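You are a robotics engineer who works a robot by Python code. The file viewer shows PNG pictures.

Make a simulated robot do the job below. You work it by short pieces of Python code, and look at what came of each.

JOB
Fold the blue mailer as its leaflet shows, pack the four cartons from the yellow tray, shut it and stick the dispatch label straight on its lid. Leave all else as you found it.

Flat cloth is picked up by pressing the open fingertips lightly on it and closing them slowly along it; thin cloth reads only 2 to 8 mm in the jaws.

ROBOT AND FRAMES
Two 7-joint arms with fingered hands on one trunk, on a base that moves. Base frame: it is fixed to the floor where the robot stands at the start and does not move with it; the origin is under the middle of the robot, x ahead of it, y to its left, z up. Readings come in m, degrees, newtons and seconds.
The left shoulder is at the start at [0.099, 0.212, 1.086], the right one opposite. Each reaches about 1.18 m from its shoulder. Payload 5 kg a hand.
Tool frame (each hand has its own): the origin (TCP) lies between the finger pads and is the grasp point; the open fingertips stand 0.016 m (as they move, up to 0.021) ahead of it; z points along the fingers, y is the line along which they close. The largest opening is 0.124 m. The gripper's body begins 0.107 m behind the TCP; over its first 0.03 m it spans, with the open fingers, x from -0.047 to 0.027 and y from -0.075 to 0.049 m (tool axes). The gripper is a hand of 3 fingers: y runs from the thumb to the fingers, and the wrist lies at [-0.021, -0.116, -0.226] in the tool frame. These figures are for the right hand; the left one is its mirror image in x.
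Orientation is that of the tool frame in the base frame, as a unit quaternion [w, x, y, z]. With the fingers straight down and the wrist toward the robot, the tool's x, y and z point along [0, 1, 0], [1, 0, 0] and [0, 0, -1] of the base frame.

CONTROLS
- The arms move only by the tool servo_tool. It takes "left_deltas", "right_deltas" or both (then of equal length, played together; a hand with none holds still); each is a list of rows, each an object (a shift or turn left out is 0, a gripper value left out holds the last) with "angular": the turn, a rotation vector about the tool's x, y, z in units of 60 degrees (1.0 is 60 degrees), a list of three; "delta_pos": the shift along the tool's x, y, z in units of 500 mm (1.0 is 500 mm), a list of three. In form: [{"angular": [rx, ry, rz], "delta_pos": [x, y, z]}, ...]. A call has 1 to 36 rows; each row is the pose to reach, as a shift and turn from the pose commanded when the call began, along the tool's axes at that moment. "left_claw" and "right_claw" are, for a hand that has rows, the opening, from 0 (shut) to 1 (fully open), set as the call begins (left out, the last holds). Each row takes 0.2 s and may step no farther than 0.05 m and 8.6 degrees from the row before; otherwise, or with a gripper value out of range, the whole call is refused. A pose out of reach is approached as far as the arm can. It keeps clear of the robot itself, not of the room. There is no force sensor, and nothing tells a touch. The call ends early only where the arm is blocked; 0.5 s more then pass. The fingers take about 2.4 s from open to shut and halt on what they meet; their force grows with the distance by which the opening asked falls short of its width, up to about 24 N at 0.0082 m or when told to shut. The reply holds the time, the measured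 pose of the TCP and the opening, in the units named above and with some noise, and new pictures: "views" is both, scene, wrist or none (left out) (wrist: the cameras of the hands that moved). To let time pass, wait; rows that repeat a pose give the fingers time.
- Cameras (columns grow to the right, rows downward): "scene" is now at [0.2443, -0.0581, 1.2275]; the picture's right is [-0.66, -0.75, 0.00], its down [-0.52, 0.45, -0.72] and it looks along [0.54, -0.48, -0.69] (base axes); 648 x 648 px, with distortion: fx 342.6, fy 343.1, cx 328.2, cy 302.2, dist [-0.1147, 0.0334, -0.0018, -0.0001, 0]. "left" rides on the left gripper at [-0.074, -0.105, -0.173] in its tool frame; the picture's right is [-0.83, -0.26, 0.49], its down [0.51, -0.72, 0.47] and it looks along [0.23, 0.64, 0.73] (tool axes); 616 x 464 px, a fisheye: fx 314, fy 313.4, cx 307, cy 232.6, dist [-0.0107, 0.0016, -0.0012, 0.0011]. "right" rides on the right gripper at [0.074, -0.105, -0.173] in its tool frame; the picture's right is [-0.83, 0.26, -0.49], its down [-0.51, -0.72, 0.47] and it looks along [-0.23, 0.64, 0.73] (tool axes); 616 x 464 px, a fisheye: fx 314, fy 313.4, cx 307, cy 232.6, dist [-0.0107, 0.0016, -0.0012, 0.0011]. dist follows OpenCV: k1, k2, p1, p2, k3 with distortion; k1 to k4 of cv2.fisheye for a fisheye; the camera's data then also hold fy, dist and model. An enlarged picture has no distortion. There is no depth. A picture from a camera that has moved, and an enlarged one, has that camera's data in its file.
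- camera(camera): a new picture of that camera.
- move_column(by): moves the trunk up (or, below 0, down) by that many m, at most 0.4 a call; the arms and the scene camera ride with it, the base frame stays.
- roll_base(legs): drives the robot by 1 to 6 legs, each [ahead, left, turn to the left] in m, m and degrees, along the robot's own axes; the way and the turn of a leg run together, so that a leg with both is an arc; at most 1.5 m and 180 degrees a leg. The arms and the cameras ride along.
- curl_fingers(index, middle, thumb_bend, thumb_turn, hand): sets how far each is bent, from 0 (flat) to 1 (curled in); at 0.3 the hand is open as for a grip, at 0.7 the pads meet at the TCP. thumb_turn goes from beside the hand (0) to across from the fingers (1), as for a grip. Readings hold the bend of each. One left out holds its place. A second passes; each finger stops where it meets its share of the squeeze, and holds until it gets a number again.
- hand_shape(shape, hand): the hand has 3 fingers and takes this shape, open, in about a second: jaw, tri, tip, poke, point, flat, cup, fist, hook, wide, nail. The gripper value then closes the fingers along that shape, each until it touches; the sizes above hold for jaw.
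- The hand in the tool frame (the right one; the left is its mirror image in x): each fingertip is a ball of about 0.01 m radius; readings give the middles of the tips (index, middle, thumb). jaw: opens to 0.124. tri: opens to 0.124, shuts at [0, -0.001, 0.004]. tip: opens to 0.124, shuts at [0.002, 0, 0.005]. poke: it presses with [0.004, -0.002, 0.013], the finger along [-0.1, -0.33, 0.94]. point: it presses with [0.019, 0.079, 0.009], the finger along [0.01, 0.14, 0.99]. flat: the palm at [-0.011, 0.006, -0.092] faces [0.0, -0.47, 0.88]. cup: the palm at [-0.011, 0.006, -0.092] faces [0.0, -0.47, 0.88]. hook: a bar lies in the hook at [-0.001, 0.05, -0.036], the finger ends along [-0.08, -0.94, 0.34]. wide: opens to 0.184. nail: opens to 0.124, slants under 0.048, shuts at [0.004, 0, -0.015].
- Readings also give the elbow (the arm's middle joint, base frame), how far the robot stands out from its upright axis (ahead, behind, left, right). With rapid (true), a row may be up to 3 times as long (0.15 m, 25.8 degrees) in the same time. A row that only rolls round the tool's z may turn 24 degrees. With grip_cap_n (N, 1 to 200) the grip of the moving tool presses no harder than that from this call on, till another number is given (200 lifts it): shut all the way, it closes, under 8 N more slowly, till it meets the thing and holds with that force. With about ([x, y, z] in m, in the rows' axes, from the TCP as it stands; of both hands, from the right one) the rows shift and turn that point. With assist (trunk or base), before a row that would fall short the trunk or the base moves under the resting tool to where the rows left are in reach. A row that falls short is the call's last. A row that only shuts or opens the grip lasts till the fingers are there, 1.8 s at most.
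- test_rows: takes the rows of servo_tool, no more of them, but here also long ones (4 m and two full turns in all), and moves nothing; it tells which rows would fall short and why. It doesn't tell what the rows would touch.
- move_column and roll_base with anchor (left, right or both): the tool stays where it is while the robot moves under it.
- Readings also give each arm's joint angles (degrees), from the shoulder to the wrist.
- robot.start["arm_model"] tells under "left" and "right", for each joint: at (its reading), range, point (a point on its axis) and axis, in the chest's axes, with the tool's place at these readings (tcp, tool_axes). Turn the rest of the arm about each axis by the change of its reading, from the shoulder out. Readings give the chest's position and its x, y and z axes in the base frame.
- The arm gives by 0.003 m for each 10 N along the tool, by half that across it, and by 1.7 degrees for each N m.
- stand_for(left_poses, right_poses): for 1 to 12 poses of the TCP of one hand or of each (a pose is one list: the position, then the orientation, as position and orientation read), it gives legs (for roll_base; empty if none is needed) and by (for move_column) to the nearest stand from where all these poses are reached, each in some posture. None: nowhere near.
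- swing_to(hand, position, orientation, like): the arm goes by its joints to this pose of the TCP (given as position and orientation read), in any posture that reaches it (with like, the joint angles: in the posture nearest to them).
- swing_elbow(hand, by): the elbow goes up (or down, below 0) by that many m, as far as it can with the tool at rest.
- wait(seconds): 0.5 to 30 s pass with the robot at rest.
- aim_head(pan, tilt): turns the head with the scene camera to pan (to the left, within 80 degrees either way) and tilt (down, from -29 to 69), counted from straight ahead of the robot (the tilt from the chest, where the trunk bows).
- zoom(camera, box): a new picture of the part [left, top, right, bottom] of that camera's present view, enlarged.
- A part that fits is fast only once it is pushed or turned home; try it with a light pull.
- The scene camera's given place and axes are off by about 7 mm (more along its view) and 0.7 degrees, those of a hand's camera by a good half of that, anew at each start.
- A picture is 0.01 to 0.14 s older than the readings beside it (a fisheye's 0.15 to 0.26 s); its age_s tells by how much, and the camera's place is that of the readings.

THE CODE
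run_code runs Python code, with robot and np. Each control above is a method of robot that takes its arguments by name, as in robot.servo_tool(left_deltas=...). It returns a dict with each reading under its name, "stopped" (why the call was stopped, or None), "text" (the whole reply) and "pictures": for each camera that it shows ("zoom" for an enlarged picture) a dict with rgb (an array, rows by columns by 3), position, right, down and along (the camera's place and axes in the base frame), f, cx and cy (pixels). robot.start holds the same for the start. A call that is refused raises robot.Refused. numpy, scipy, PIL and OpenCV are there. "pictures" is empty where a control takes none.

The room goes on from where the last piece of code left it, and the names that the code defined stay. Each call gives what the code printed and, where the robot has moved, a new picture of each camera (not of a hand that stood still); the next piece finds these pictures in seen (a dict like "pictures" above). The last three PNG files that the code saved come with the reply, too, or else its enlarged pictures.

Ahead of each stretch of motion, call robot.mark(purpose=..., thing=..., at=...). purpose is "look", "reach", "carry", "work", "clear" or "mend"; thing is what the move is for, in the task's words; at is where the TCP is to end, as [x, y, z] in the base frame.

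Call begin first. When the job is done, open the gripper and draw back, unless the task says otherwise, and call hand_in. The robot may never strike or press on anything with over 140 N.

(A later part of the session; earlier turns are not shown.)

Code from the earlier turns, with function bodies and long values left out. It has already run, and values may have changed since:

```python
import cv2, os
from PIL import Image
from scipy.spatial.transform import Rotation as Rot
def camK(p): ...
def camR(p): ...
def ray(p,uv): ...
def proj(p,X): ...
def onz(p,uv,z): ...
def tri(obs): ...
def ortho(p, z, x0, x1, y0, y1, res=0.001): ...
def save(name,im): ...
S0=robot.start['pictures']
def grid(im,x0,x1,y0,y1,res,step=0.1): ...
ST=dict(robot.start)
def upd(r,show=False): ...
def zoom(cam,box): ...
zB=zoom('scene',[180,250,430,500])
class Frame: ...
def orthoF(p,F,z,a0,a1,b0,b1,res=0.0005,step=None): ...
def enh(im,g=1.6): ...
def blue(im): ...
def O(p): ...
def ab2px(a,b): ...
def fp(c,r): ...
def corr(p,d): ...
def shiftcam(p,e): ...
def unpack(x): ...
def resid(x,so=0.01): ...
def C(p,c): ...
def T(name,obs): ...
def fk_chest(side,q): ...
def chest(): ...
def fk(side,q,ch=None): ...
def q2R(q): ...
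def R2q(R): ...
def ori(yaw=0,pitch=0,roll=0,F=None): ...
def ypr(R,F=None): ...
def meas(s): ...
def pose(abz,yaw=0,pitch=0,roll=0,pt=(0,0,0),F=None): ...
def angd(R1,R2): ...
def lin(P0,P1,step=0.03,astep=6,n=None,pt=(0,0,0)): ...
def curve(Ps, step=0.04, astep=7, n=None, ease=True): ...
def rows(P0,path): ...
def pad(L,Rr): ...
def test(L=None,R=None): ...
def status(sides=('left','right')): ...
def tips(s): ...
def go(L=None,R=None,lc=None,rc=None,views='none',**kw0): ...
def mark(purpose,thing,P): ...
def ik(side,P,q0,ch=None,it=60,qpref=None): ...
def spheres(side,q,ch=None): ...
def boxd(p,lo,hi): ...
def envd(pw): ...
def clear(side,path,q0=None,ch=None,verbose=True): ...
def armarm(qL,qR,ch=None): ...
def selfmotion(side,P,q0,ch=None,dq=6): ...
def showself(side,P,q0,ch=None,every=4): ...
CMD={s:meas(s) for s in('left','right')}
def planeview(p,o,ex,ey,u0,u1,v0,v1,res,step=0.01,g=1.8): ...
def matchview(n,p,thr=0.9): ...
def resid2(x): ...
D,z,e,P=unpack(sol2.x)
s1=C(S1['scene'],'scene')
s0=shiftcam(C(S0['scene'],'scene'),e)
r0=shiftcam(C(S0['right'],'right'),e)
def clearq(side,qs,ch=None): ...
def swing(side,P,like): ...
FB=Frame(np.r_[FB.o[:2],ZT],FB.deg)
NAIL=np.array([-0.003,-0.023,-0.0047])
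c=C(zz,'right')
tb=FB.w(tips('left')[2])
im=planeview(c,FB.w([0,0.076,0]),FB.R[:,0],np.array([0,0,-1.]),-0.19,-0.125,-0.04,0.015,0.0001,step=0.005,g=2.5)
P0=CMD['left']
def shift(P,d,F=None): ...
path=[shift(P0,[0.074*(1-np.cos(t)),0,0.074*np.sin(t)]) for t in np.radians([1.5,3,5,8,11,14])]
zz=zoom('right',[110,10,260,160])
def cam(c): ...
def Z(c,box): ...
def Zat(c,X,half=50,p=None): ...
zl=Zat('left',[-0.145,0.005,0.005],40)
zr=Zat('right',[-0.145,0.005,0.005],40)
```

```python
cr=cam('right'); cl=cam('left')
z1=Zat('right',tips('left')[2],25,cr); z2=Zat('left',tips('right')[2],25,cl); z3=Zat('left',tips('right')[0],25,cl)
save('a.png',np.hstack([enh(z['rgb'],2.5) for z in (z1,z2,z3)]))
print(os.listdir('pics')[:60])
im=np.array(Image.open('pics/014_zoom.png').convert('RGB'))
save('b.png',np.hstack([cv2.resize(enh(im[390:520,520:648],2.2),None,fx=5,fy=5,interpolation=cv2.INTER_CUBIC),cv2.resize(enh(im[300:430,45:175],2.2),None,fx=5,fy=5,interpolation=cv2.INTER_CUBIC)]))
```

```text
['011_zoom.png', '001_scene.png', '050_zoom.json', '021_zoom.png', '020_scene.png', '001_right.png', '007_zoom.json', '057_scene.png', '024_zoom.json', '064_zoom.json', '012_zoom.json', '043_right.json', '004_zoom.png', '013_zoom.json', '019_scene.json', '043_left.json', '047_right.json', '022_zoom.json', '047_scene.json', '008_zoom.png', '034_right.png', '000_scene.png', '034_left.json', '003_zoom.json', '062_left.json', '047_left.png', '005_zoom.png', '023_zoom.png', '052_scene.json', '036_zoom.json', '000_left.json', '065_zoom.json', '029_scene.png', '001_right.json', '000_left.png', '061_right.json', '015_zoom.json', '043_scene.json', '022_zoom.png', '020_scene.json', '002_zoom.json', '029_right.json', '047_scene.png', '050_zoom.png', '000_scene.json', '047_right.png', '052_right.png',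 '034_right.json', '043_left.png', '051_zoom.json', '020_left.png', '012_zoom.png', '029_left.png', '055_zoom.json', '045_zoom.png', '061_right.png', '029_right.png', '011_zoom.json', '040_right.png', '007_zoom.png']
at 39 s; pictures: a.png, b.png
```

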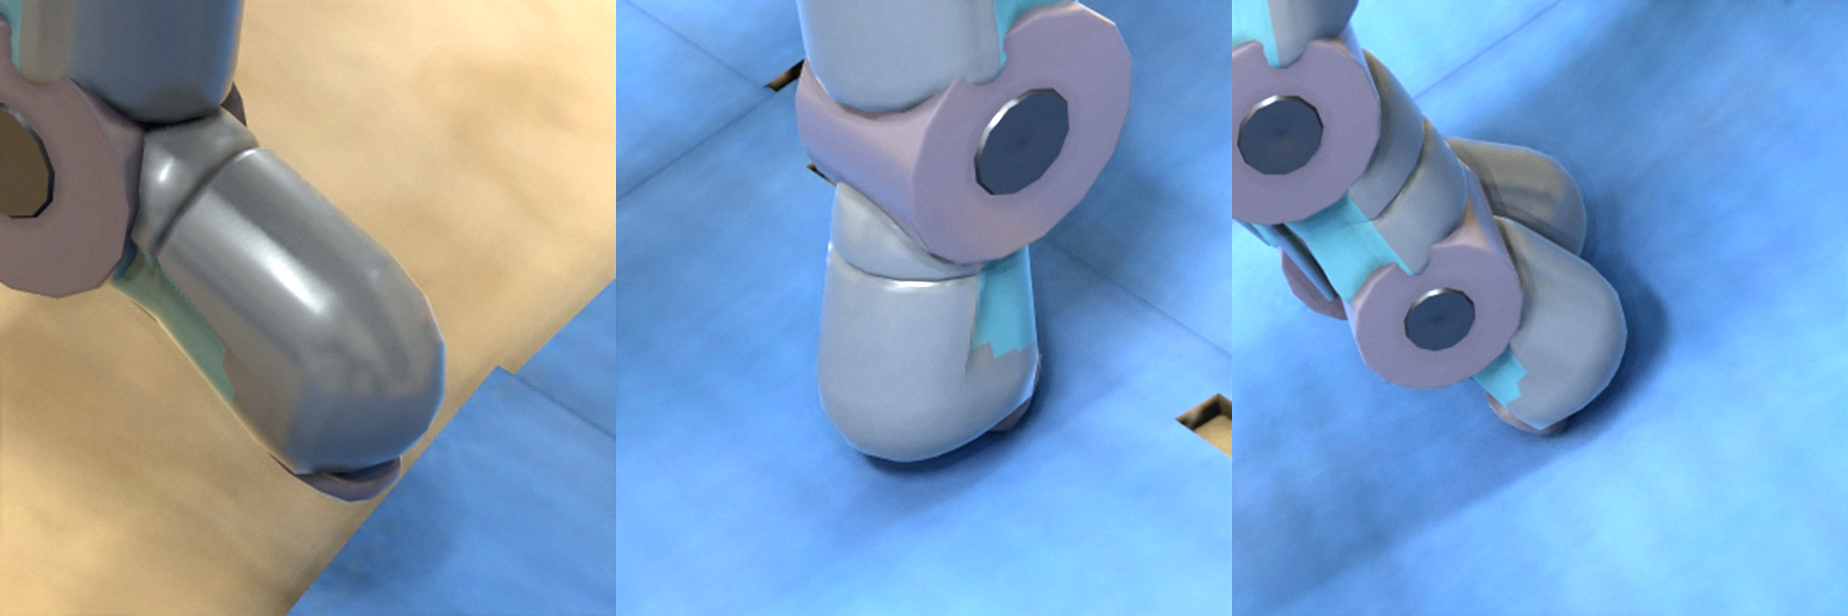

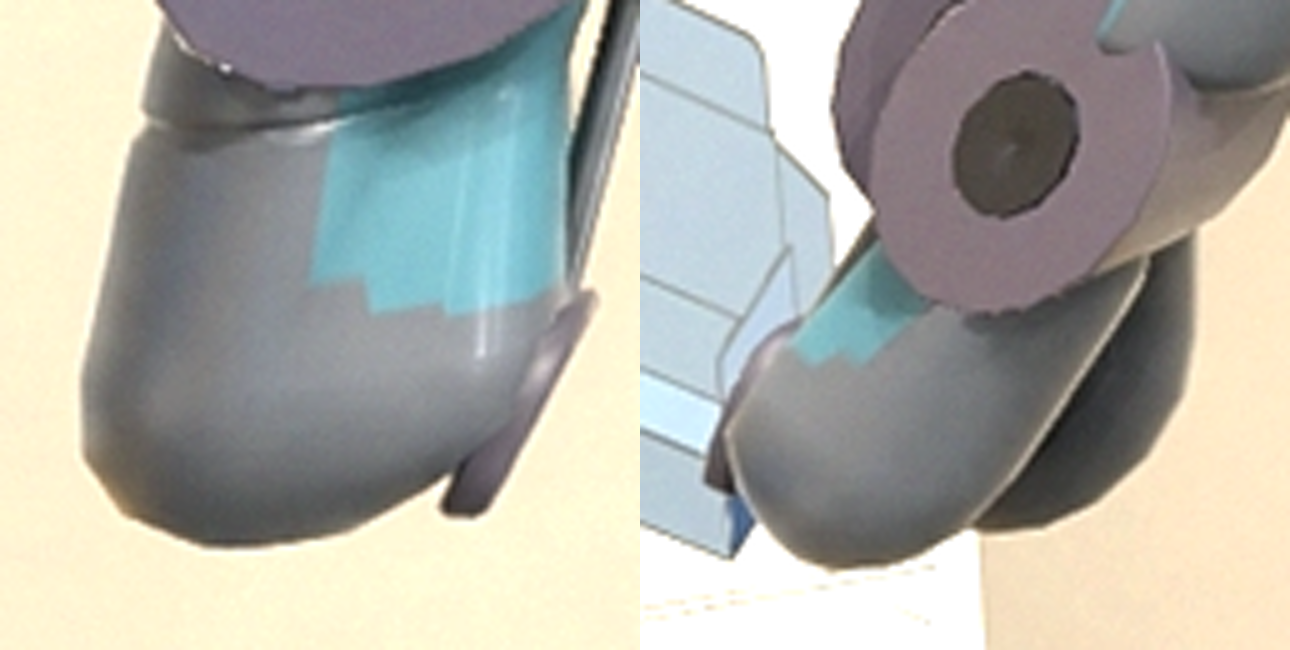

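```python
Pa=pose([-0.156,0.065,0.006],0,4,0,pt=NAIL)
Pb=pose([-0.155,0.065,-0.002],0,4,0,pt=NAIL)
mark('mend','front wall of the blue mailer',Pb)
r=go(L=lin(CMD['left'],Pa,n=3)+lin(Pa,Pb,n=2))
def avg(s,n=6):
    ps=[];ts=[]
    for i in range(n):
        r=robot.camera(camera='scene')
        if s+'_position' in r: upd(r)
        ps.append(meas(s)[0]); ts.append(ST[s+'_fingertips'])
    return (np.mean(ps,0)-CMD[s][0])@FB.R*1000,np.std(ps,0)*1000,np.mean(ts,0)
print(robot.camera(camera='scene').keys())
for k in range(4):
    er=(meas('left')[0]-CMD['left'][0])@FB.R*1000
    print(k,'cmd nail z',FB.l(CMD['left'][0]+CMD['left'][1]@NAIL)[2].round(4),er.round(1),ST['left_fingertips'][2],tips('left')[2])
    if er[2]>1.1 or ST['left_fingertips'][2][2]<-0.0185: break
    r=go(L=[shift(CMD['left'],[0,0,-0.0015])])
status(['left'])
z1=Zat('right',tips('left')[2],25,cam('right')); save('a.png',enh(z1['rgb'],2.5))
```

```text
dict_keys(['stopped', 'text', 'taken', 'pictures'])
0 cmd nail z -0.002 [-0.1 -0.4 -1. ] [-0.0032, -0.0262, -0.0167] [-0.1591  0.0644  0.0087]
1 cmd nail z -0.0035 [-0.5 -0.4  0.1] [-0.0032, -0.0262, -0.0167] [-0.1595  0.0644  0.0084]
2 cmd nail z -0.005 [ 0.  -1.5  2.9] [-0.0032, -0.0262, -0.0167] [-0.1589  0.0633  0.0098]
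left tcp [-0.1317  0.0665 -0.0052] ypr [-0.   3.8 -0.1] err mm [ 0.  -1.5  2.9] deg 0.3 gap 0.1308 fingers [0.0, 0.0, 0.43, 1.0]
    tips [[-0.0176, 0.1187, -0.0304], [0.0139, 0.132, -0.0231], [-0.0032, -0.0262, -0.0167]] -> [[-0.0153, 0.0489, 0.0329], [-0.0015, 0.0803, 0.0265], [-0.1589, 0.0633, 0.0098]]
    q [55.2, 40.9, -66.3, 120.6, 12.7, -81.4, 70.0] elbow [-0.45  0.49  0.19]
at 41 s; pictures: scene, left, a.png
```

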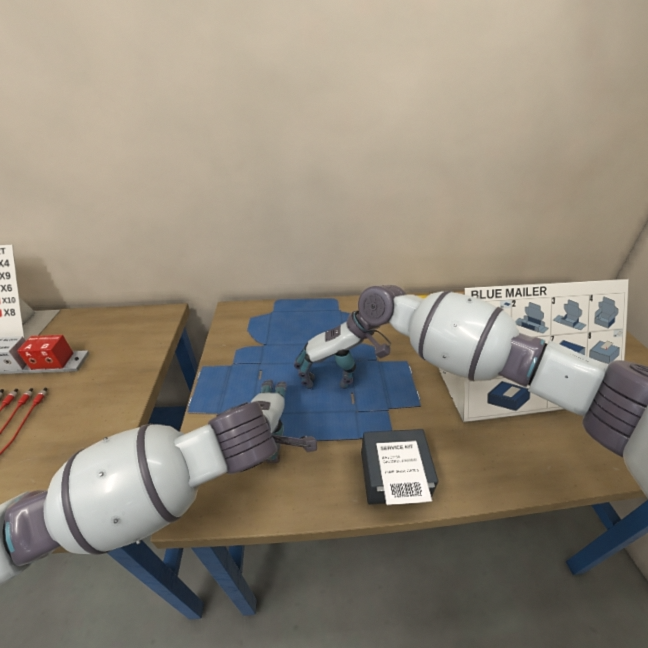

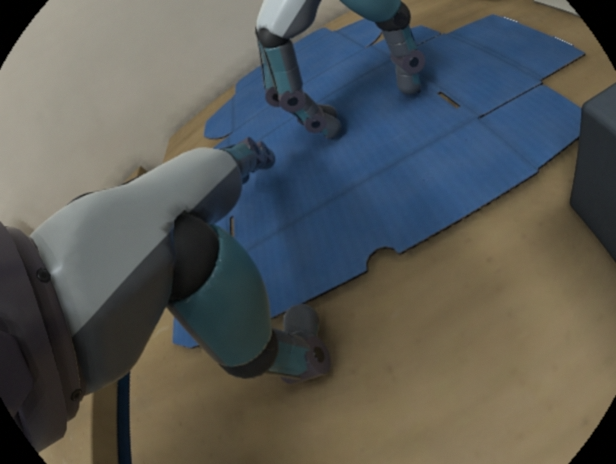

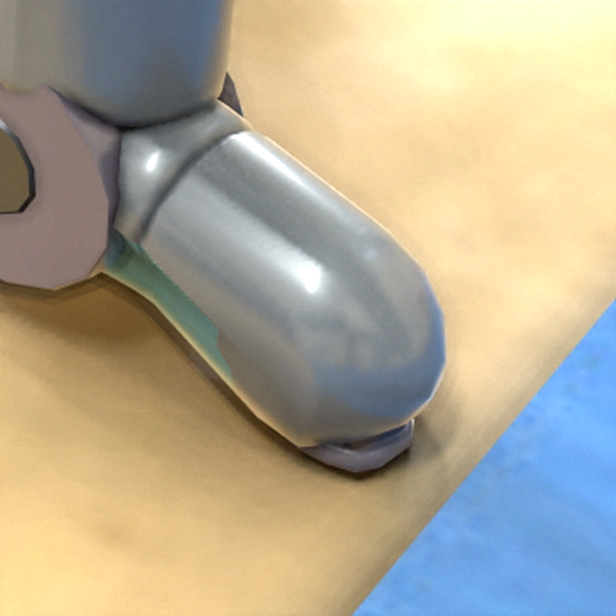

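```python
P0=CMD['left']
mark('work','front wall of the blue mailer',shift(P0,[0.012,0,0]))
r=go(L=lin(P0,shift(P0,[0.012,0,0]),n=5)); status(['left'])
z1=Zat('right',tips('left')[2],25,cam('right')); z2=Zat('left',tips('left')[2]+[0.005,-0.015,-0.008],40,cam('left')); save('a.png',np.hstack([enh(z1['rgb'],2.5),enh(z2['rgb'],2.5)]))
```

```text
left tcp [-0.1216  0.0675 -0.006 ] ypr [-0.   3.6 -0.1] err mm [-1.9 -0.5  2.1] deg 0.4 gap 0.1338 fingers [0.0, 0.0, 0.41, 1.0]
    tips [[-0.0176, 0.1187, -0.0304], [0.0139, 0.132, -0.0231], [-0.0017, -0.0276, -0.0174]] -> [[-0.005, 0.0499, 0.0318], [0.0087, 0.0813, 0.0253], [-0.1502, 0.0658, 0.0096]]
    q [55.7, 40.4, -65.9, 119.2, 13.6, -80.9, 69.2] elbow [-0.44  0.49  0.19]
at 43 s; pictures: scene, left, a.png
```

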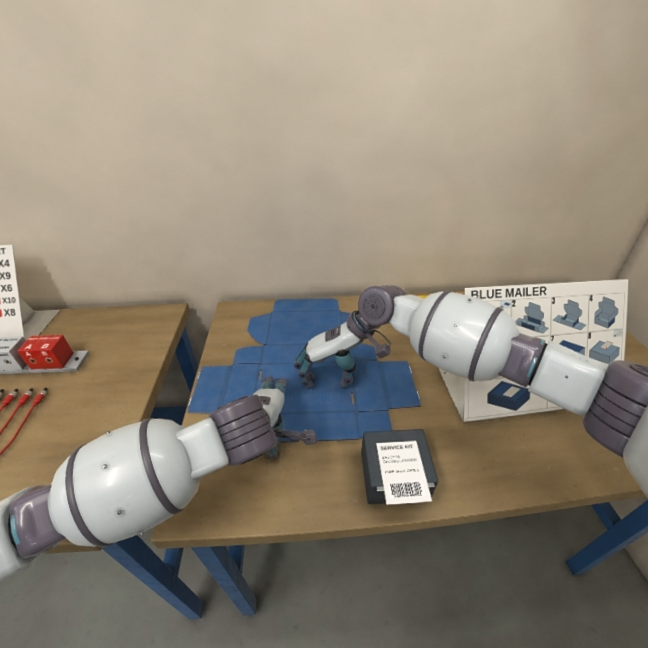

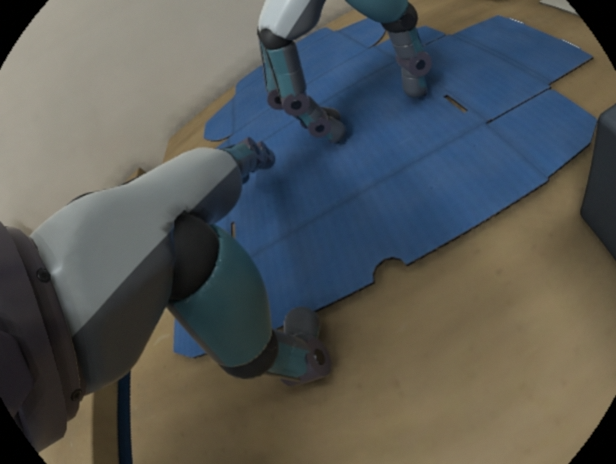

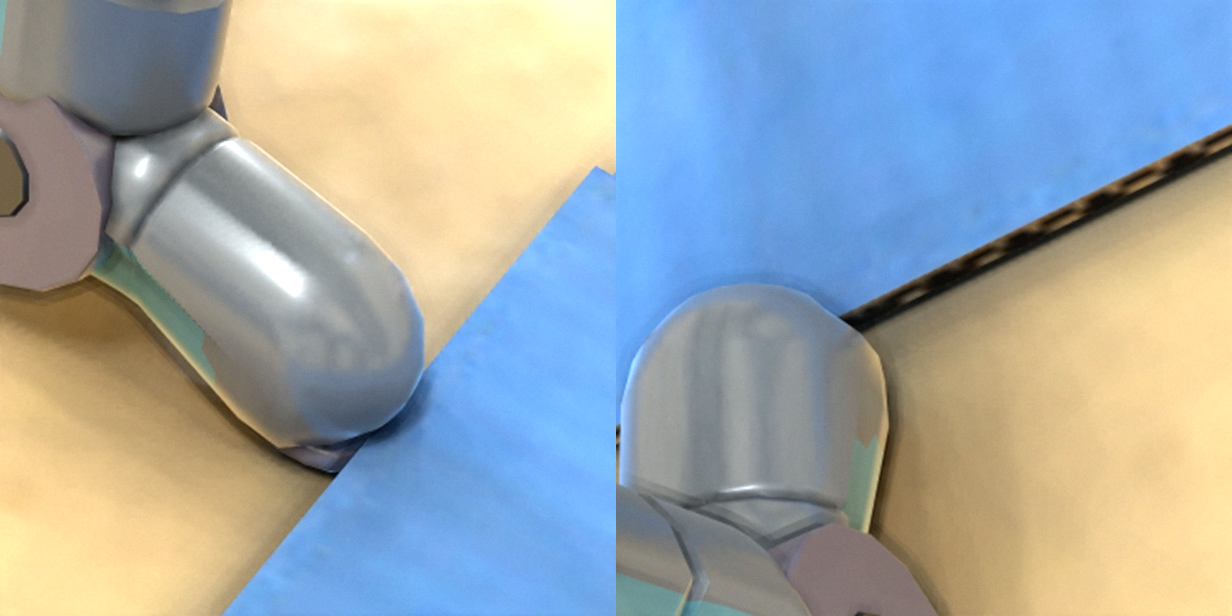

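```python
P0=CMD['left']
path=[shift(P0,[0.074*(1-np.cos(t)),0,0.074*np.sin(t)]) for t in np.radians([1.5,3,4.5,6,8,10])]
mark('work','front wall of the blue mailer',path[-1])
r=go(L=path); status(['left'])
z1=Zat('right',tips('left')[2],35,cam('right')); z2=Zat('left',tips('left')[2]+[0.005,-0.015,-0.008],50,cam('left')); save('a.png',np.hstack([enh(z1['rgb'],2.5),enh(z2['rgb'],2.5)]))
```

```text
left tcp [-0.1182  0.0673  0.0049] ypr [-0.1  4.2 -0.1] err mm [ 0.4 -0.7  0.1] deg 0.3 gap 0.132 fingers [0.0, 0.0, 0.41, 1.0]
    tips [[-0.0176, 0.1187, -0.0304], [0.0139, 0.132, -0.0231], [-0.0034, -0.0274, -0.0162]] -> [[-0.002, 0.0495, 0.0439], [0.0118, 0.0809, 0.0375], [-0.1467, 0.064, 0.0191]]
    q [56.2, 40.3, -65.3, 119.8, 13.9, -81.6, 68.8] elbow [-0.44  0.49  0.19]
at 44 s; pictures: scene, left, a.png
```

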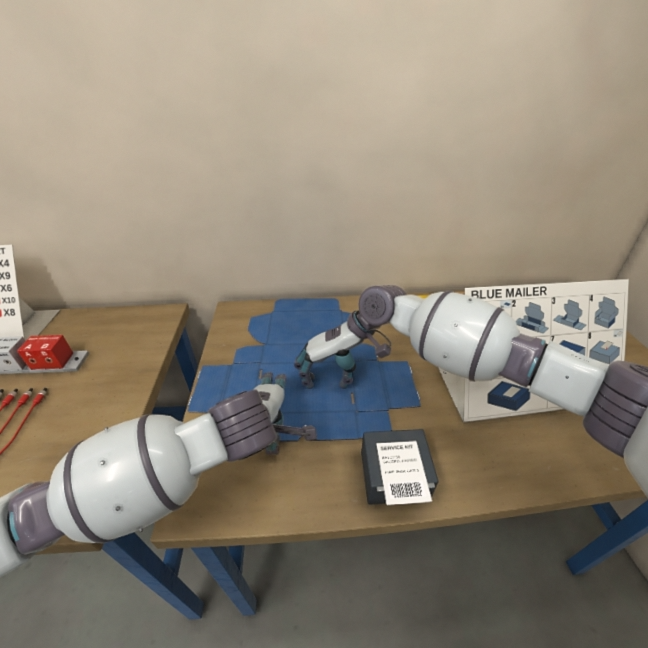

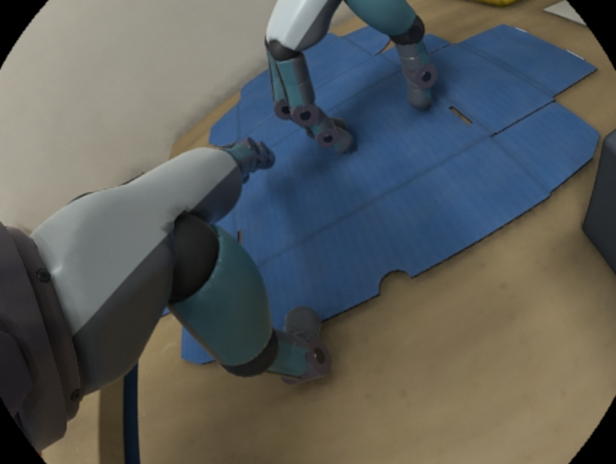

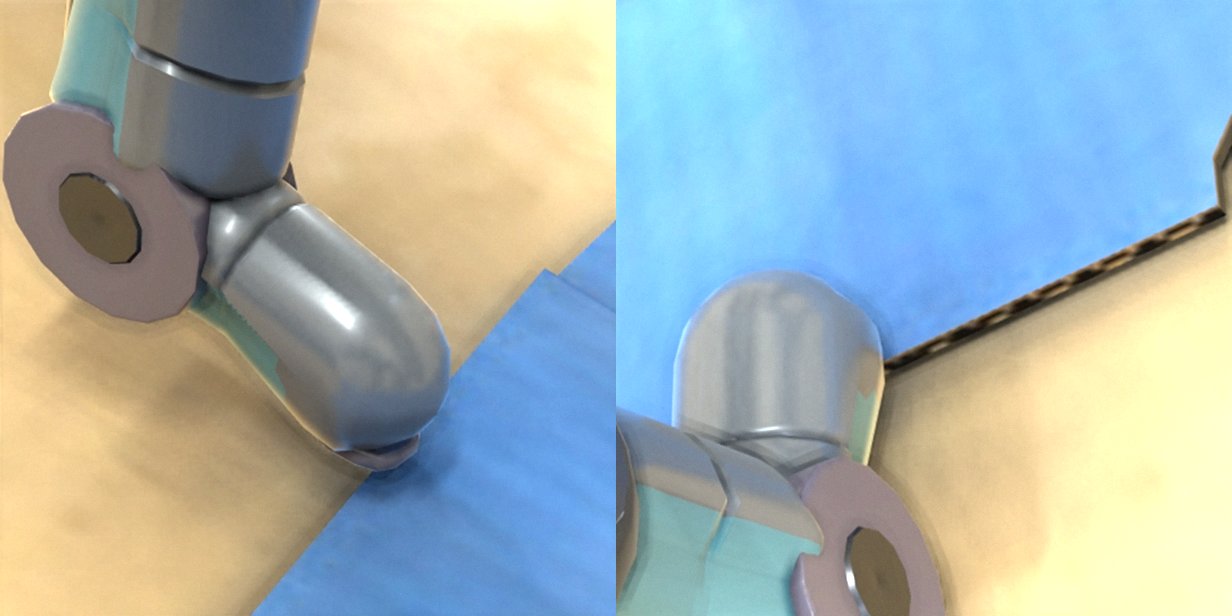

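```python
zl2=Zat('left',[-0.145,0.005,0.005],40,cam('left')); zr2=Zat('right',[-0.145,0.005,0.005],40,cam('right'))
save('a.png',np.hstack([enh(zl2['rgb'],2),enh(zr2['rgb'],2)]))
for uvl,uvr in (((200,376),(992,293)),((420,272),(908,396))):
    X,er=tri([(zl,uvl),(zr,(uvr[0]-616,uvr[1]))]); print('before',FB.l(X),er)
save('b.png',np.hstack([orthoF(dict(cam(c)),FB,0.000,-0.2,0.1,-0.22,0.22,0.0006,0.05) for c in('left','right')]))
```

```text
before [-0.1467  0.0158  0.0027] [0.0003, 0.0003]
before [-0.1474 -0.0057  0.0025] [0.0002, 0.0002]
at 44 s; pictures: a.png, b.png
```

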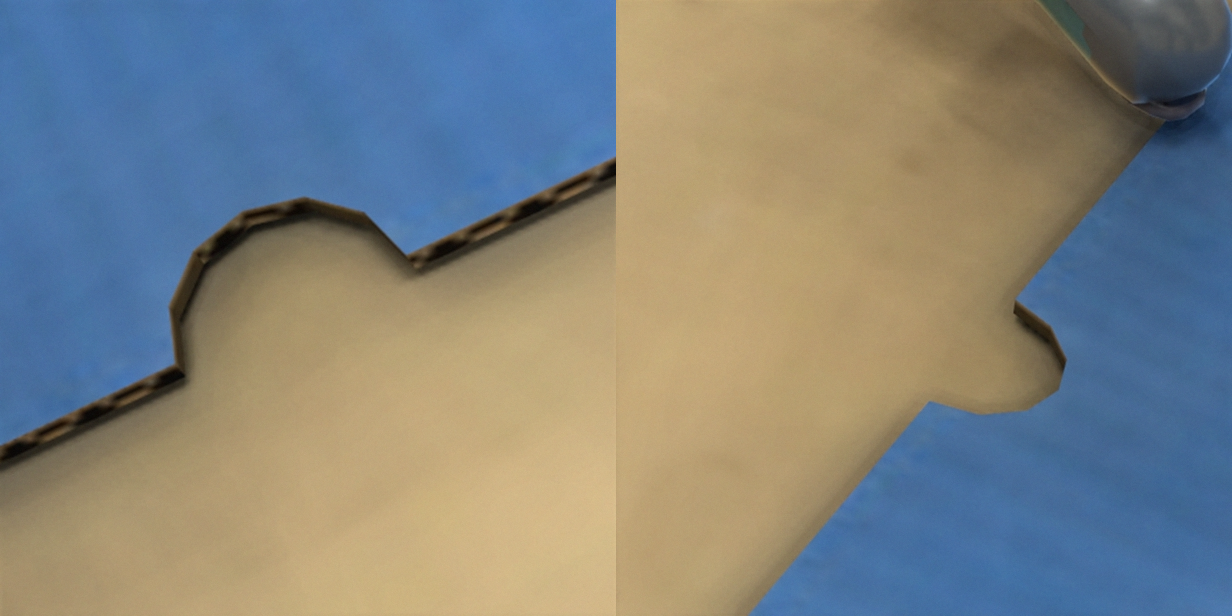

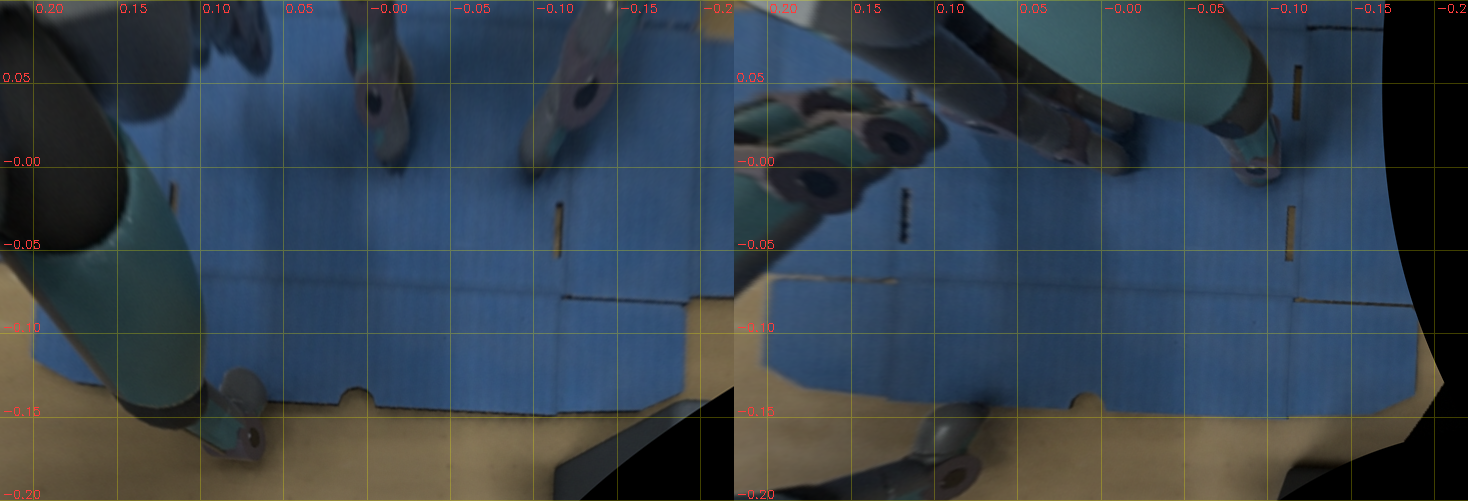

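```python
ZT=0.850
FB=Frame(np.r_[FB.o[:2],ZT],FB.deg); FT=Frame(FB.o.copy(),FB.deg)
import json
def loadpic(n):
    j=json.load(open('pics/%s.json'%n)); j={k:(np.array(v) if isinstance(v,list) else v) for k,v in j.items()}; j['rgb']=np.array(Image.open('pics/%s.png'%n).convert('RGB')); return j
def crop(p,u,v,h=25,k=8):
    im=cv2.getRectSubPix(np.ascontiguousarray(p['rgb']),(2*h+1,2*h+1),(u,v)); return cv2.resize(enh(im,1.5),None,fx=k,fy=k,interpolation=cv2.INTER_CUBIC)
T('other FR',[(s1,(103,545)),(s0,(69,405))])
T('main FL',[(s1,(150,541)),(s0,(137,374))])
T('other BR',[(s1,(186,307)),(s0,(68,187)),(shiftcam(C(S0['left'],'left'),e),(325,147))])
T('main BL',[(s1,(218,300)),(s0,(108,179)),(shiftcam(C(S0['left'],'left'),e),(361,127))])
za_=Z('scene',[60,270,260,470]); zb_=Z('scene',[70,500,190,620])
save('a.png',np.hstack([enh(za_['rgb'],1.4),enh(zb_['rgb'],1.4)]))
save('b.png',np.hstack([crop(s0,69,405,30,6),crop(s0,137,374,30,6),crop(s0,68,187,30,6),crop(s0,108,179,30,6)]))
```

```text
other FR [-0.3236  0.3708 -0.0197] [0.001, 0.001]
main FL [-0.3266  0.2777 -0.0046] [0.0025, 0.0025]
other BR [0.3564 0.3711 0.0092] [0.0036, 0.0004, 0.0037]
main BL [ 0.4011  0.2771 -0.0087] [0.0049, 0.0022, 0.0027]
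at 44 s; pictures: a.png, b.png
```

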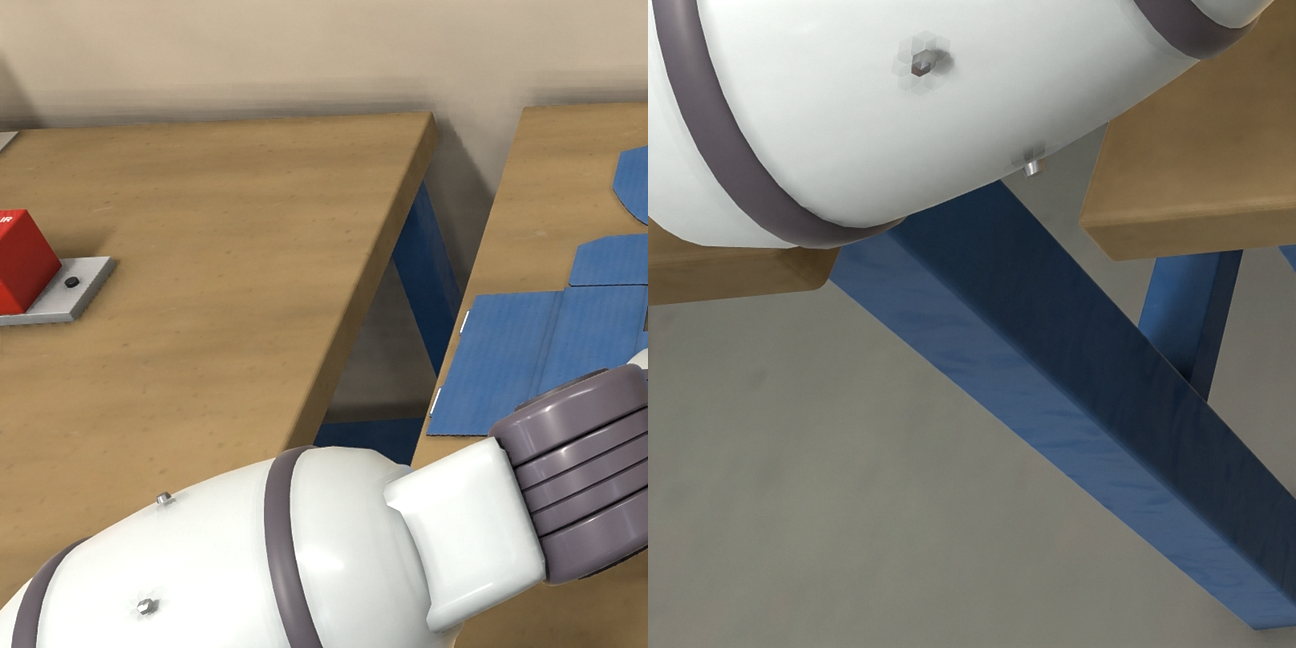

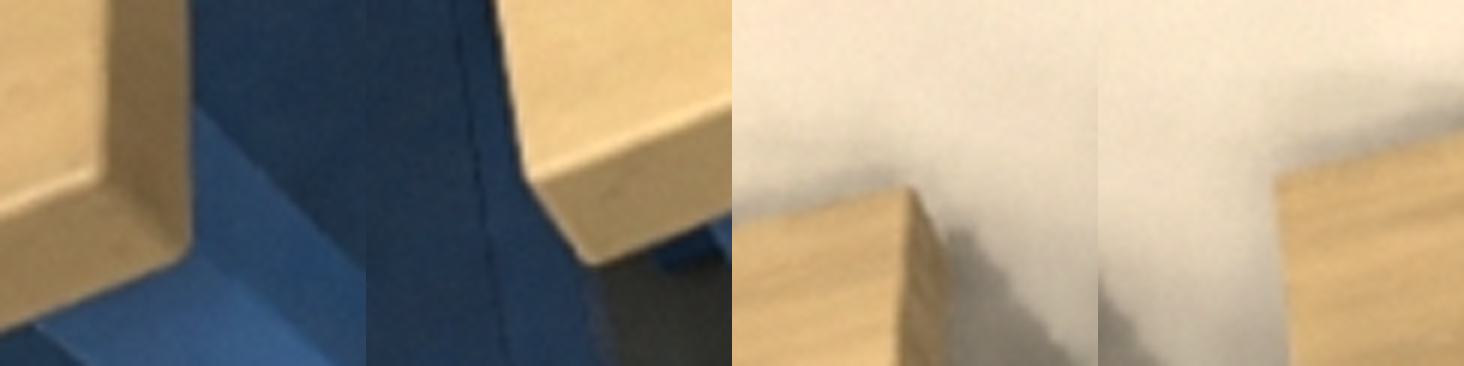

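```python
l0=shiftcam(C(S0['left'],'left'),e)
T('other BR',[(za_,(431,112)),(s0,(66.3,187.5))])
T('main BL',[(za_,(523,107)),(s0,(107.3,178.3))])
T('main FL',[(zb_,(1081-648,224)),(s0,(133.8,373.5))])
T('main FL bottom',[(zb_,(1110-648,261)),(s0,(144.5,388))])
T('other FR bottom',[(zb_,(828-648,288)),(s0,(70,415))])
save('a.png',np.hstack([crop(s1,100,540,30,6),crop(l0,325,147,30,6),crop(l0,361,127,30,6),crop(r0,215,20,30,6)]))
for p,n in((s0,'s0'),(s1,'s1'),(l0,'l0')):
    save('o_%s.png'%n,orthoF(dict(p,rgb=enh(p['rgb'],1.4)),FT,0.0,-0.4,0.45,0.15,0.7,0.0012,0.05))
save('b.png',np.hstack([np.array(Image.open('o_%s.png'%n)) for n in('s0','s1','l0')]))
for n in('s0','s1','l0'): os.remove('o_%s.png'%n)
```

```text
other BR [ 0.3898  0.381  -0.0038] [0.0008, 0.0008]
main BL [ 0.3901  0.277  -0.0037] [0.0012, 0.0012]
main FL [-0.3273  0.2785 -0.0026] [0.0002, 0.0002]
main FL bottom [-0.328   0.2782 -0.0381] [0.0005, 0.0005]
other FR bottom [-0.329   0.3767 -0.0333] [0.0008, 0.0008]
at 44 s; pictures: a.png, b.png
```

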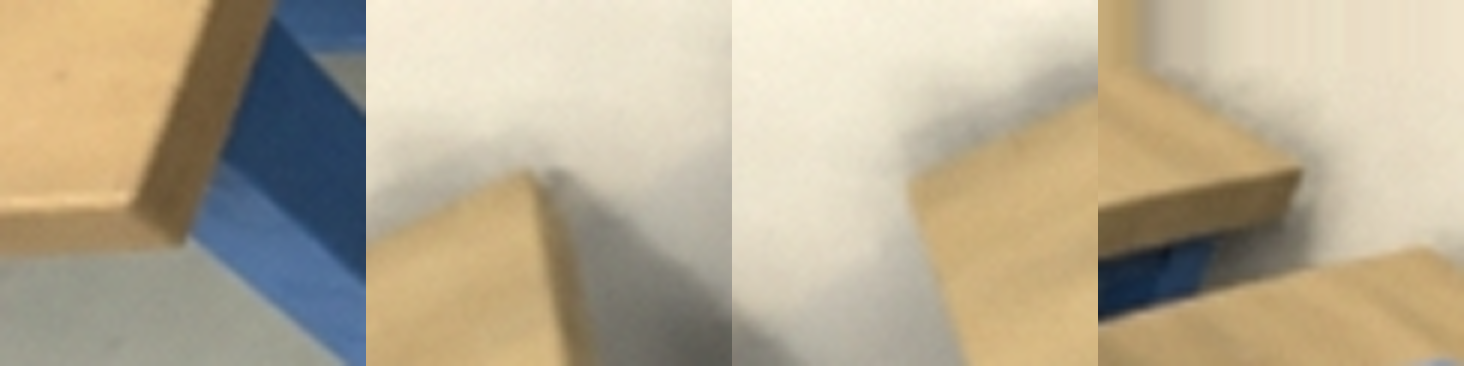

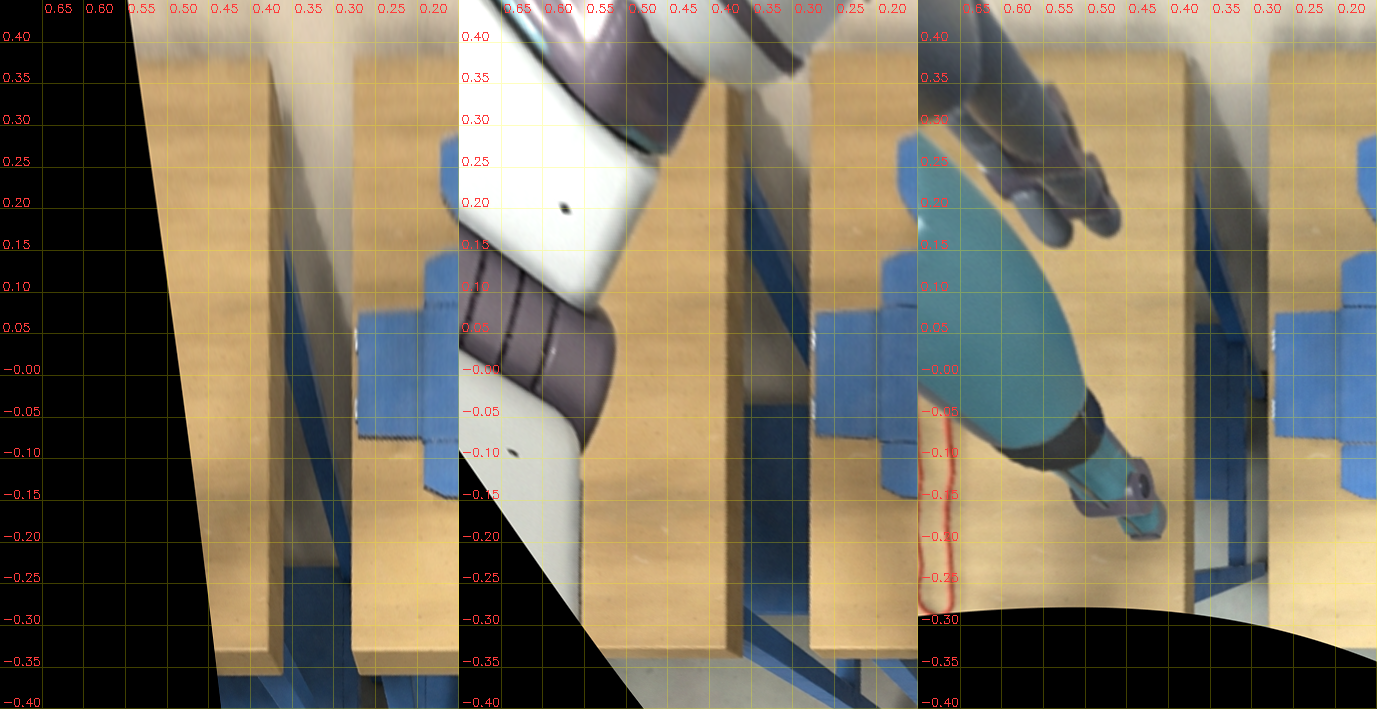

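```python
def envd(pw):
    p=FT.l(pw); d={}
    d['table']=boxd(p,(-0.328,-1.0,-0.04),(0.39,0.278,0)); d['other']=boxd(p,(-0.33,0.378,-0.04),(0.39,1.5,0.0)); d['wall']=0.39-p[0]
    d['printer']=boxd(p,(-0.325,-0.235,0),(-0.178,-0.108,0.076)); d['redbox']=boxd(p,(0.03,0.6,0),(0.3,1.2,0.2))
    t=np.array([0.147,0.262]); t/=np.linalg.norm(t); v=np.array([p[0]+0.133,p[2]]); s=v@t; nn=v@np.array([-t[1],t[0]])
    d['leaflet']=boxd(np.array([s,p[1],nn]),(0,-0.78,-0.005),(0.305,-0.352,0.002))
    return d
def rotz(P,c,deg,F=None):
    F=F or FB; Rz=Rot.from_euler('z',deg,degrees=True).as_matrix(); c=F.w(c); return (c+Rz@(P[0]-c),Rz@P[1])
THB=np.array([-0.003,-0.0267,-0.0168])
PR1=shift(rotz(CMD['right'],[0.005,0.003,0],2.8),[-0.005,0.088,0.001])
PL1=pose([-0.125,0.335,-0.024],0,18,0,pt=THB)
pathL=curve([CMD['left'],pose([-0.155,0.10,0.05],0,6,0,pt=THB),pose([-0.14,0.31,0.045],0,16,0,pt=THB),pose([-0.128,0.335,0.01],0,18,0,pt=THB),PL1],step=0.03)
n=len(pathL); pathR=[CMD['right']]*2+curve([CMD['right'],PR1],n=n-2)
print(n); qL=clear('left',pathL); qR=clear('right',pathR); armarm(qL,qR); test(pathL,pathR)
mark('carry','blue mailer',PR1)
r=go(pathL,pathR); status()
```

```text
13
left ikerr 0.0000 qend [ 43.  68. -59. 115.  -0. -44.  79.] {'table': (np.float64(0.056), 'back', 12), 'other': (np.float64(0.037), 'back', 12)}
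right ikerr 0.0001 qend [ 79.  27. -75.  80.  87. -57. -39.] {'table': (np.float64(0.075), 'back', 4), 'leaflet': (np.float64(0.044), 'arm0.17', 0)}
arm-arm (np.float64(0.108), 'back', 'back', 0)
every row is in reach
left fingertips at the last pose, as now bent (base frame): [[0.945, -0.047, 0.884], [0.965, -0.019, 0.881], [0.816, -0.006, 0.826]]
right fingertips at the last pose, as now bent (base frame): [[0.879, -0.287, 0.86], [0.903, -0.293, 0.861], [0.862, -0.365, 0.863]]
left tcp [-0.0952  0.3371 -0.0319] ypr [-0.1 18.  -0.1] err mm [-0.7 -0.9 -0.2] deg 0.1 gap 0.1319 fingers [0.0, 0.0, 0.4, 1.0]
    tips [[-0.0176, 0.1187, -0.0304], [0.0139, 0.132, -0.0231], [-0.0034, -0.0274, -0.0162]] -> [[0.0083, 0.3194, 0.0337], [0.0233, 0.3508, 0.0309], [-0.1262, 0.3338, -0.025]]
    q [43.3, 68.0, -59.6, 114.8, -0.1, -43.9, 79.2] elbow [-0.58  0.64  0.3 ]
right tcp [-0.0021  0.0311  0.0191] ypr [82.8  0.2 -0.3] err mm [ 0.1 -1.8  3.4] deg 0.4 gap 0.0597 jaw [0.51, 0.5, 0.51, 1.0]
    tips [[0.0075, 0.0388, 0.0048], [-0.0152, 0.0404, 0.0055], [0.0, -0.04, 0.0043]] -> [[-0.0047, 0.0705, 0.0144], [0.0181, 0.0693, 0.0138], [-0.0071, -0.0086, 0.0147]]
    q [78.5, 27.0, -74.2, 80.7, 87.1, -57.0, -39.3] elbow [-0.3  -0.41  0.28]
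at 48 s; pictures: scene, right, left
```

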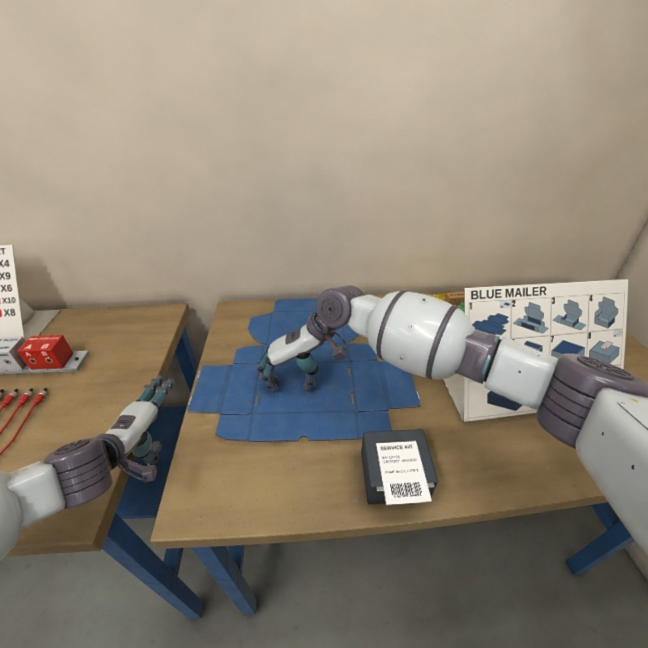

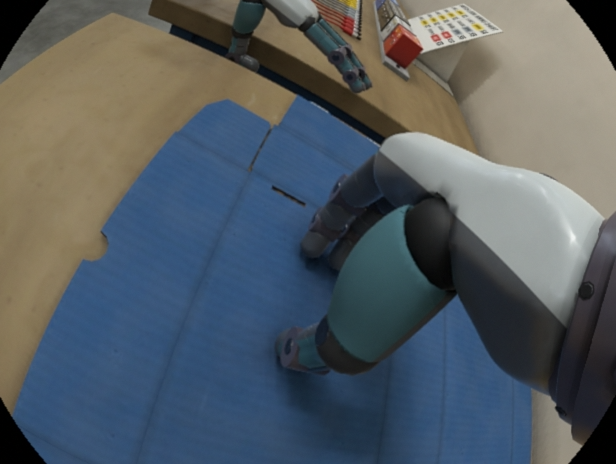

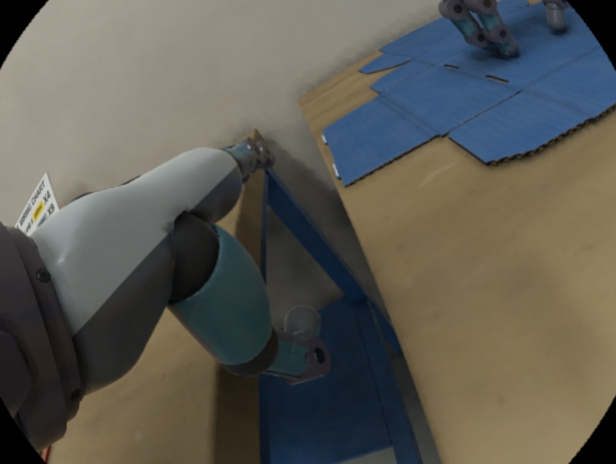

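```python
zBc=C(zB,'scene')
save('a.png',orthoF(dict(zBc,rgb=enh(zBc['rgb'],1.9)),FT,0.0012,-0.16,0.39,-0.01,0.29,0.0004,0.02))
```

```text
at 48 s; pictures: a.png
```

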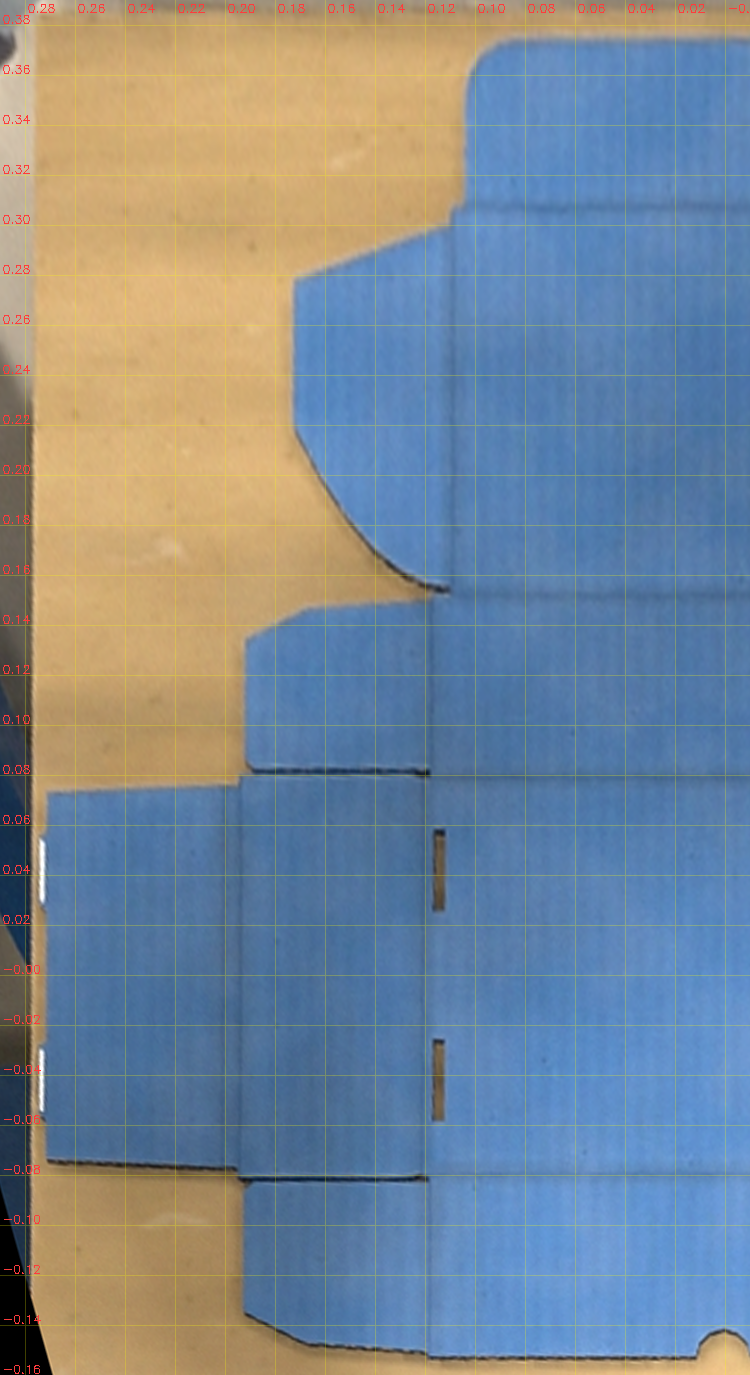

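```python
def mirror(poly,sa=1,sb=1): return [(a*sa,b*sb) for a,b in poly]
PAN={}  # name:(parent, hinge point(a,b), outward dir(a,b), polygon)
PAN['base']=(None,None,None,[(-.079,-.1205),(-.079,.1205),(.079,.1205),(.079,-.1205)])
PAN['front']=('base',(-.079,0),(-1,0),[(-.079,-.118),(-.079,.118),(-.1525,.118),(-.1525,.011),(-.142,0),(-.1525,-.011),(-.1525,-.118)])
PAN['back']=('base',(.079,0),(1,0),[(.079,-.118),(.079,.118),(.1525,.118),(.1525,-.118)])
PAN['lid']=('back',(.1525,0),(1,0),[(.1525,-.1095),(.1525,.1095),(.307,.1095),(.307,-.1095)])
PAN['tuck']=('lid',(.307,0),(1,0),[(.307,-.104),(.307,.104),(.357,.104),(.370,.098),(.375,.085),(.375,-.085),(.370,-.098),(.357,-.104)])
for s,sb in(('L',1),('R',-1)):
    ear=[(.082,.118),(.082,.1925),(.135,.1925),(.147,.168),(.150,.118)]
    PAN['fe'+s]=('front',(0,.118*sb),(0,sb),mirror(ear,-1,sb)); PAN['be'+s]=('back',(0,.118*sb),(0,sb),mirror(ear,1,sb))
    PAN['out'+s]=('base',(0,.1205*sb),(0,sb),mirror([(-.08,.1205),(-.08,.1945),(.08,.1945),(.08,.1205)],1,sb))
    PAN['sp'+s]=('out'+s,(0,.1945*sb),(0,sb),mirror([(-.076,.1945),(-.076,.2005),(.076,.2005),(.076,.1945)],1,sb))
    PAN['in'+s]=('sp'+s,(0,.2005*sb),(0,sb),mirror([(-.076,.2005),(-.0735,.2715),(-.056,.2715),(-.055,.2745),(-.029,.2745),(-.028,.2715),(.028,.2715),(.029,.2745),(.055,.2745),(.056,.2715),(.0735,.2715),(.076,.2005)],1,sb))
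    PAN['du'+s]=('lid',(0,.1095*sb),(0,sb),mirror([(.154,.1095),(.158,.128),(.170,.143),(.192,.159),(.218,.173),(.278,.173),(.300,.1095)],1,sb))
ANG={k:0. for k in PAN}
def panT(name,ang):
    par,hp,od,_=PAN[name]
    if par is None: return np.eye(3),np.array([0,0,0.0015])
    Rp,tp=panT(par,ang); ax=np.cross([od[0],od[1],0],[0,0,1.]); h=np.array([hp[0],hp[1],0.])
    Ri=Rot.from_rotvec(ax*np.radians(ang[name])).as_matrix()
    return Rp@Ri,Rp@(h-Ri@h)+tp
def ppt(name,ab,off=0,ang=None):
    R,t=panT(name,ang or ANG); ab=np.array(ab,float).reshape(-1,2)
    return (np.c_[ab,np.full(len(ab),off)]@R.T+t).squeeze()
def overlay(p,ang=None,F=None,g=1.5,names=None,k=1,col=(255,255,0)):
    F=F or FB; im=enh(p['rgb'],g)
    if k!=1: im=cv2.resize(im,None,fx=k,fy=k,interpolation=cv2.INTER_CUBIC)
    im=np.ascontiguousarray(im)
    for n in names or PAN:
        X=ppt(n,PAN[n][3],0,ang); X=np.r_[X,X[:1]]; X=np.concatenate([np.linspace(a,b,6) for a,b in zip(X[:-1],X[1:])])
        W=F.w(X); ok=(W-p['position'])@p['along']>0.02
        uv=(proj(p,W)+0.5)*k-0.5
        for i in range(len(uv)-1):
            if ok[i] and ok[i+1] and np.abs(uv[i:i+2]).max()<5000: cv2.line(im,tuple((uv[i]*16).astype(int)),tuple((uv[i+1]*16).astype(int)),col,1,cv2.LINE_AA,4)
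    return im
def setbox(a,b,deg):
    global FB
    FB=Frame(FT.w([a,b,0]),FT.deg+deg)
setbox(0.007,0.003,-2.8)
zs=Z('scene',[170,260,430,520])
save('a.png',np.hstack([overlay(zs),np.pad(overlay(cam('right')),((0,184),(0,0),(0,0)))]))
save('b.png',overlay(cam('left'),k=2))
```

```text
at 48 s; pictures: a.png, b.png
```

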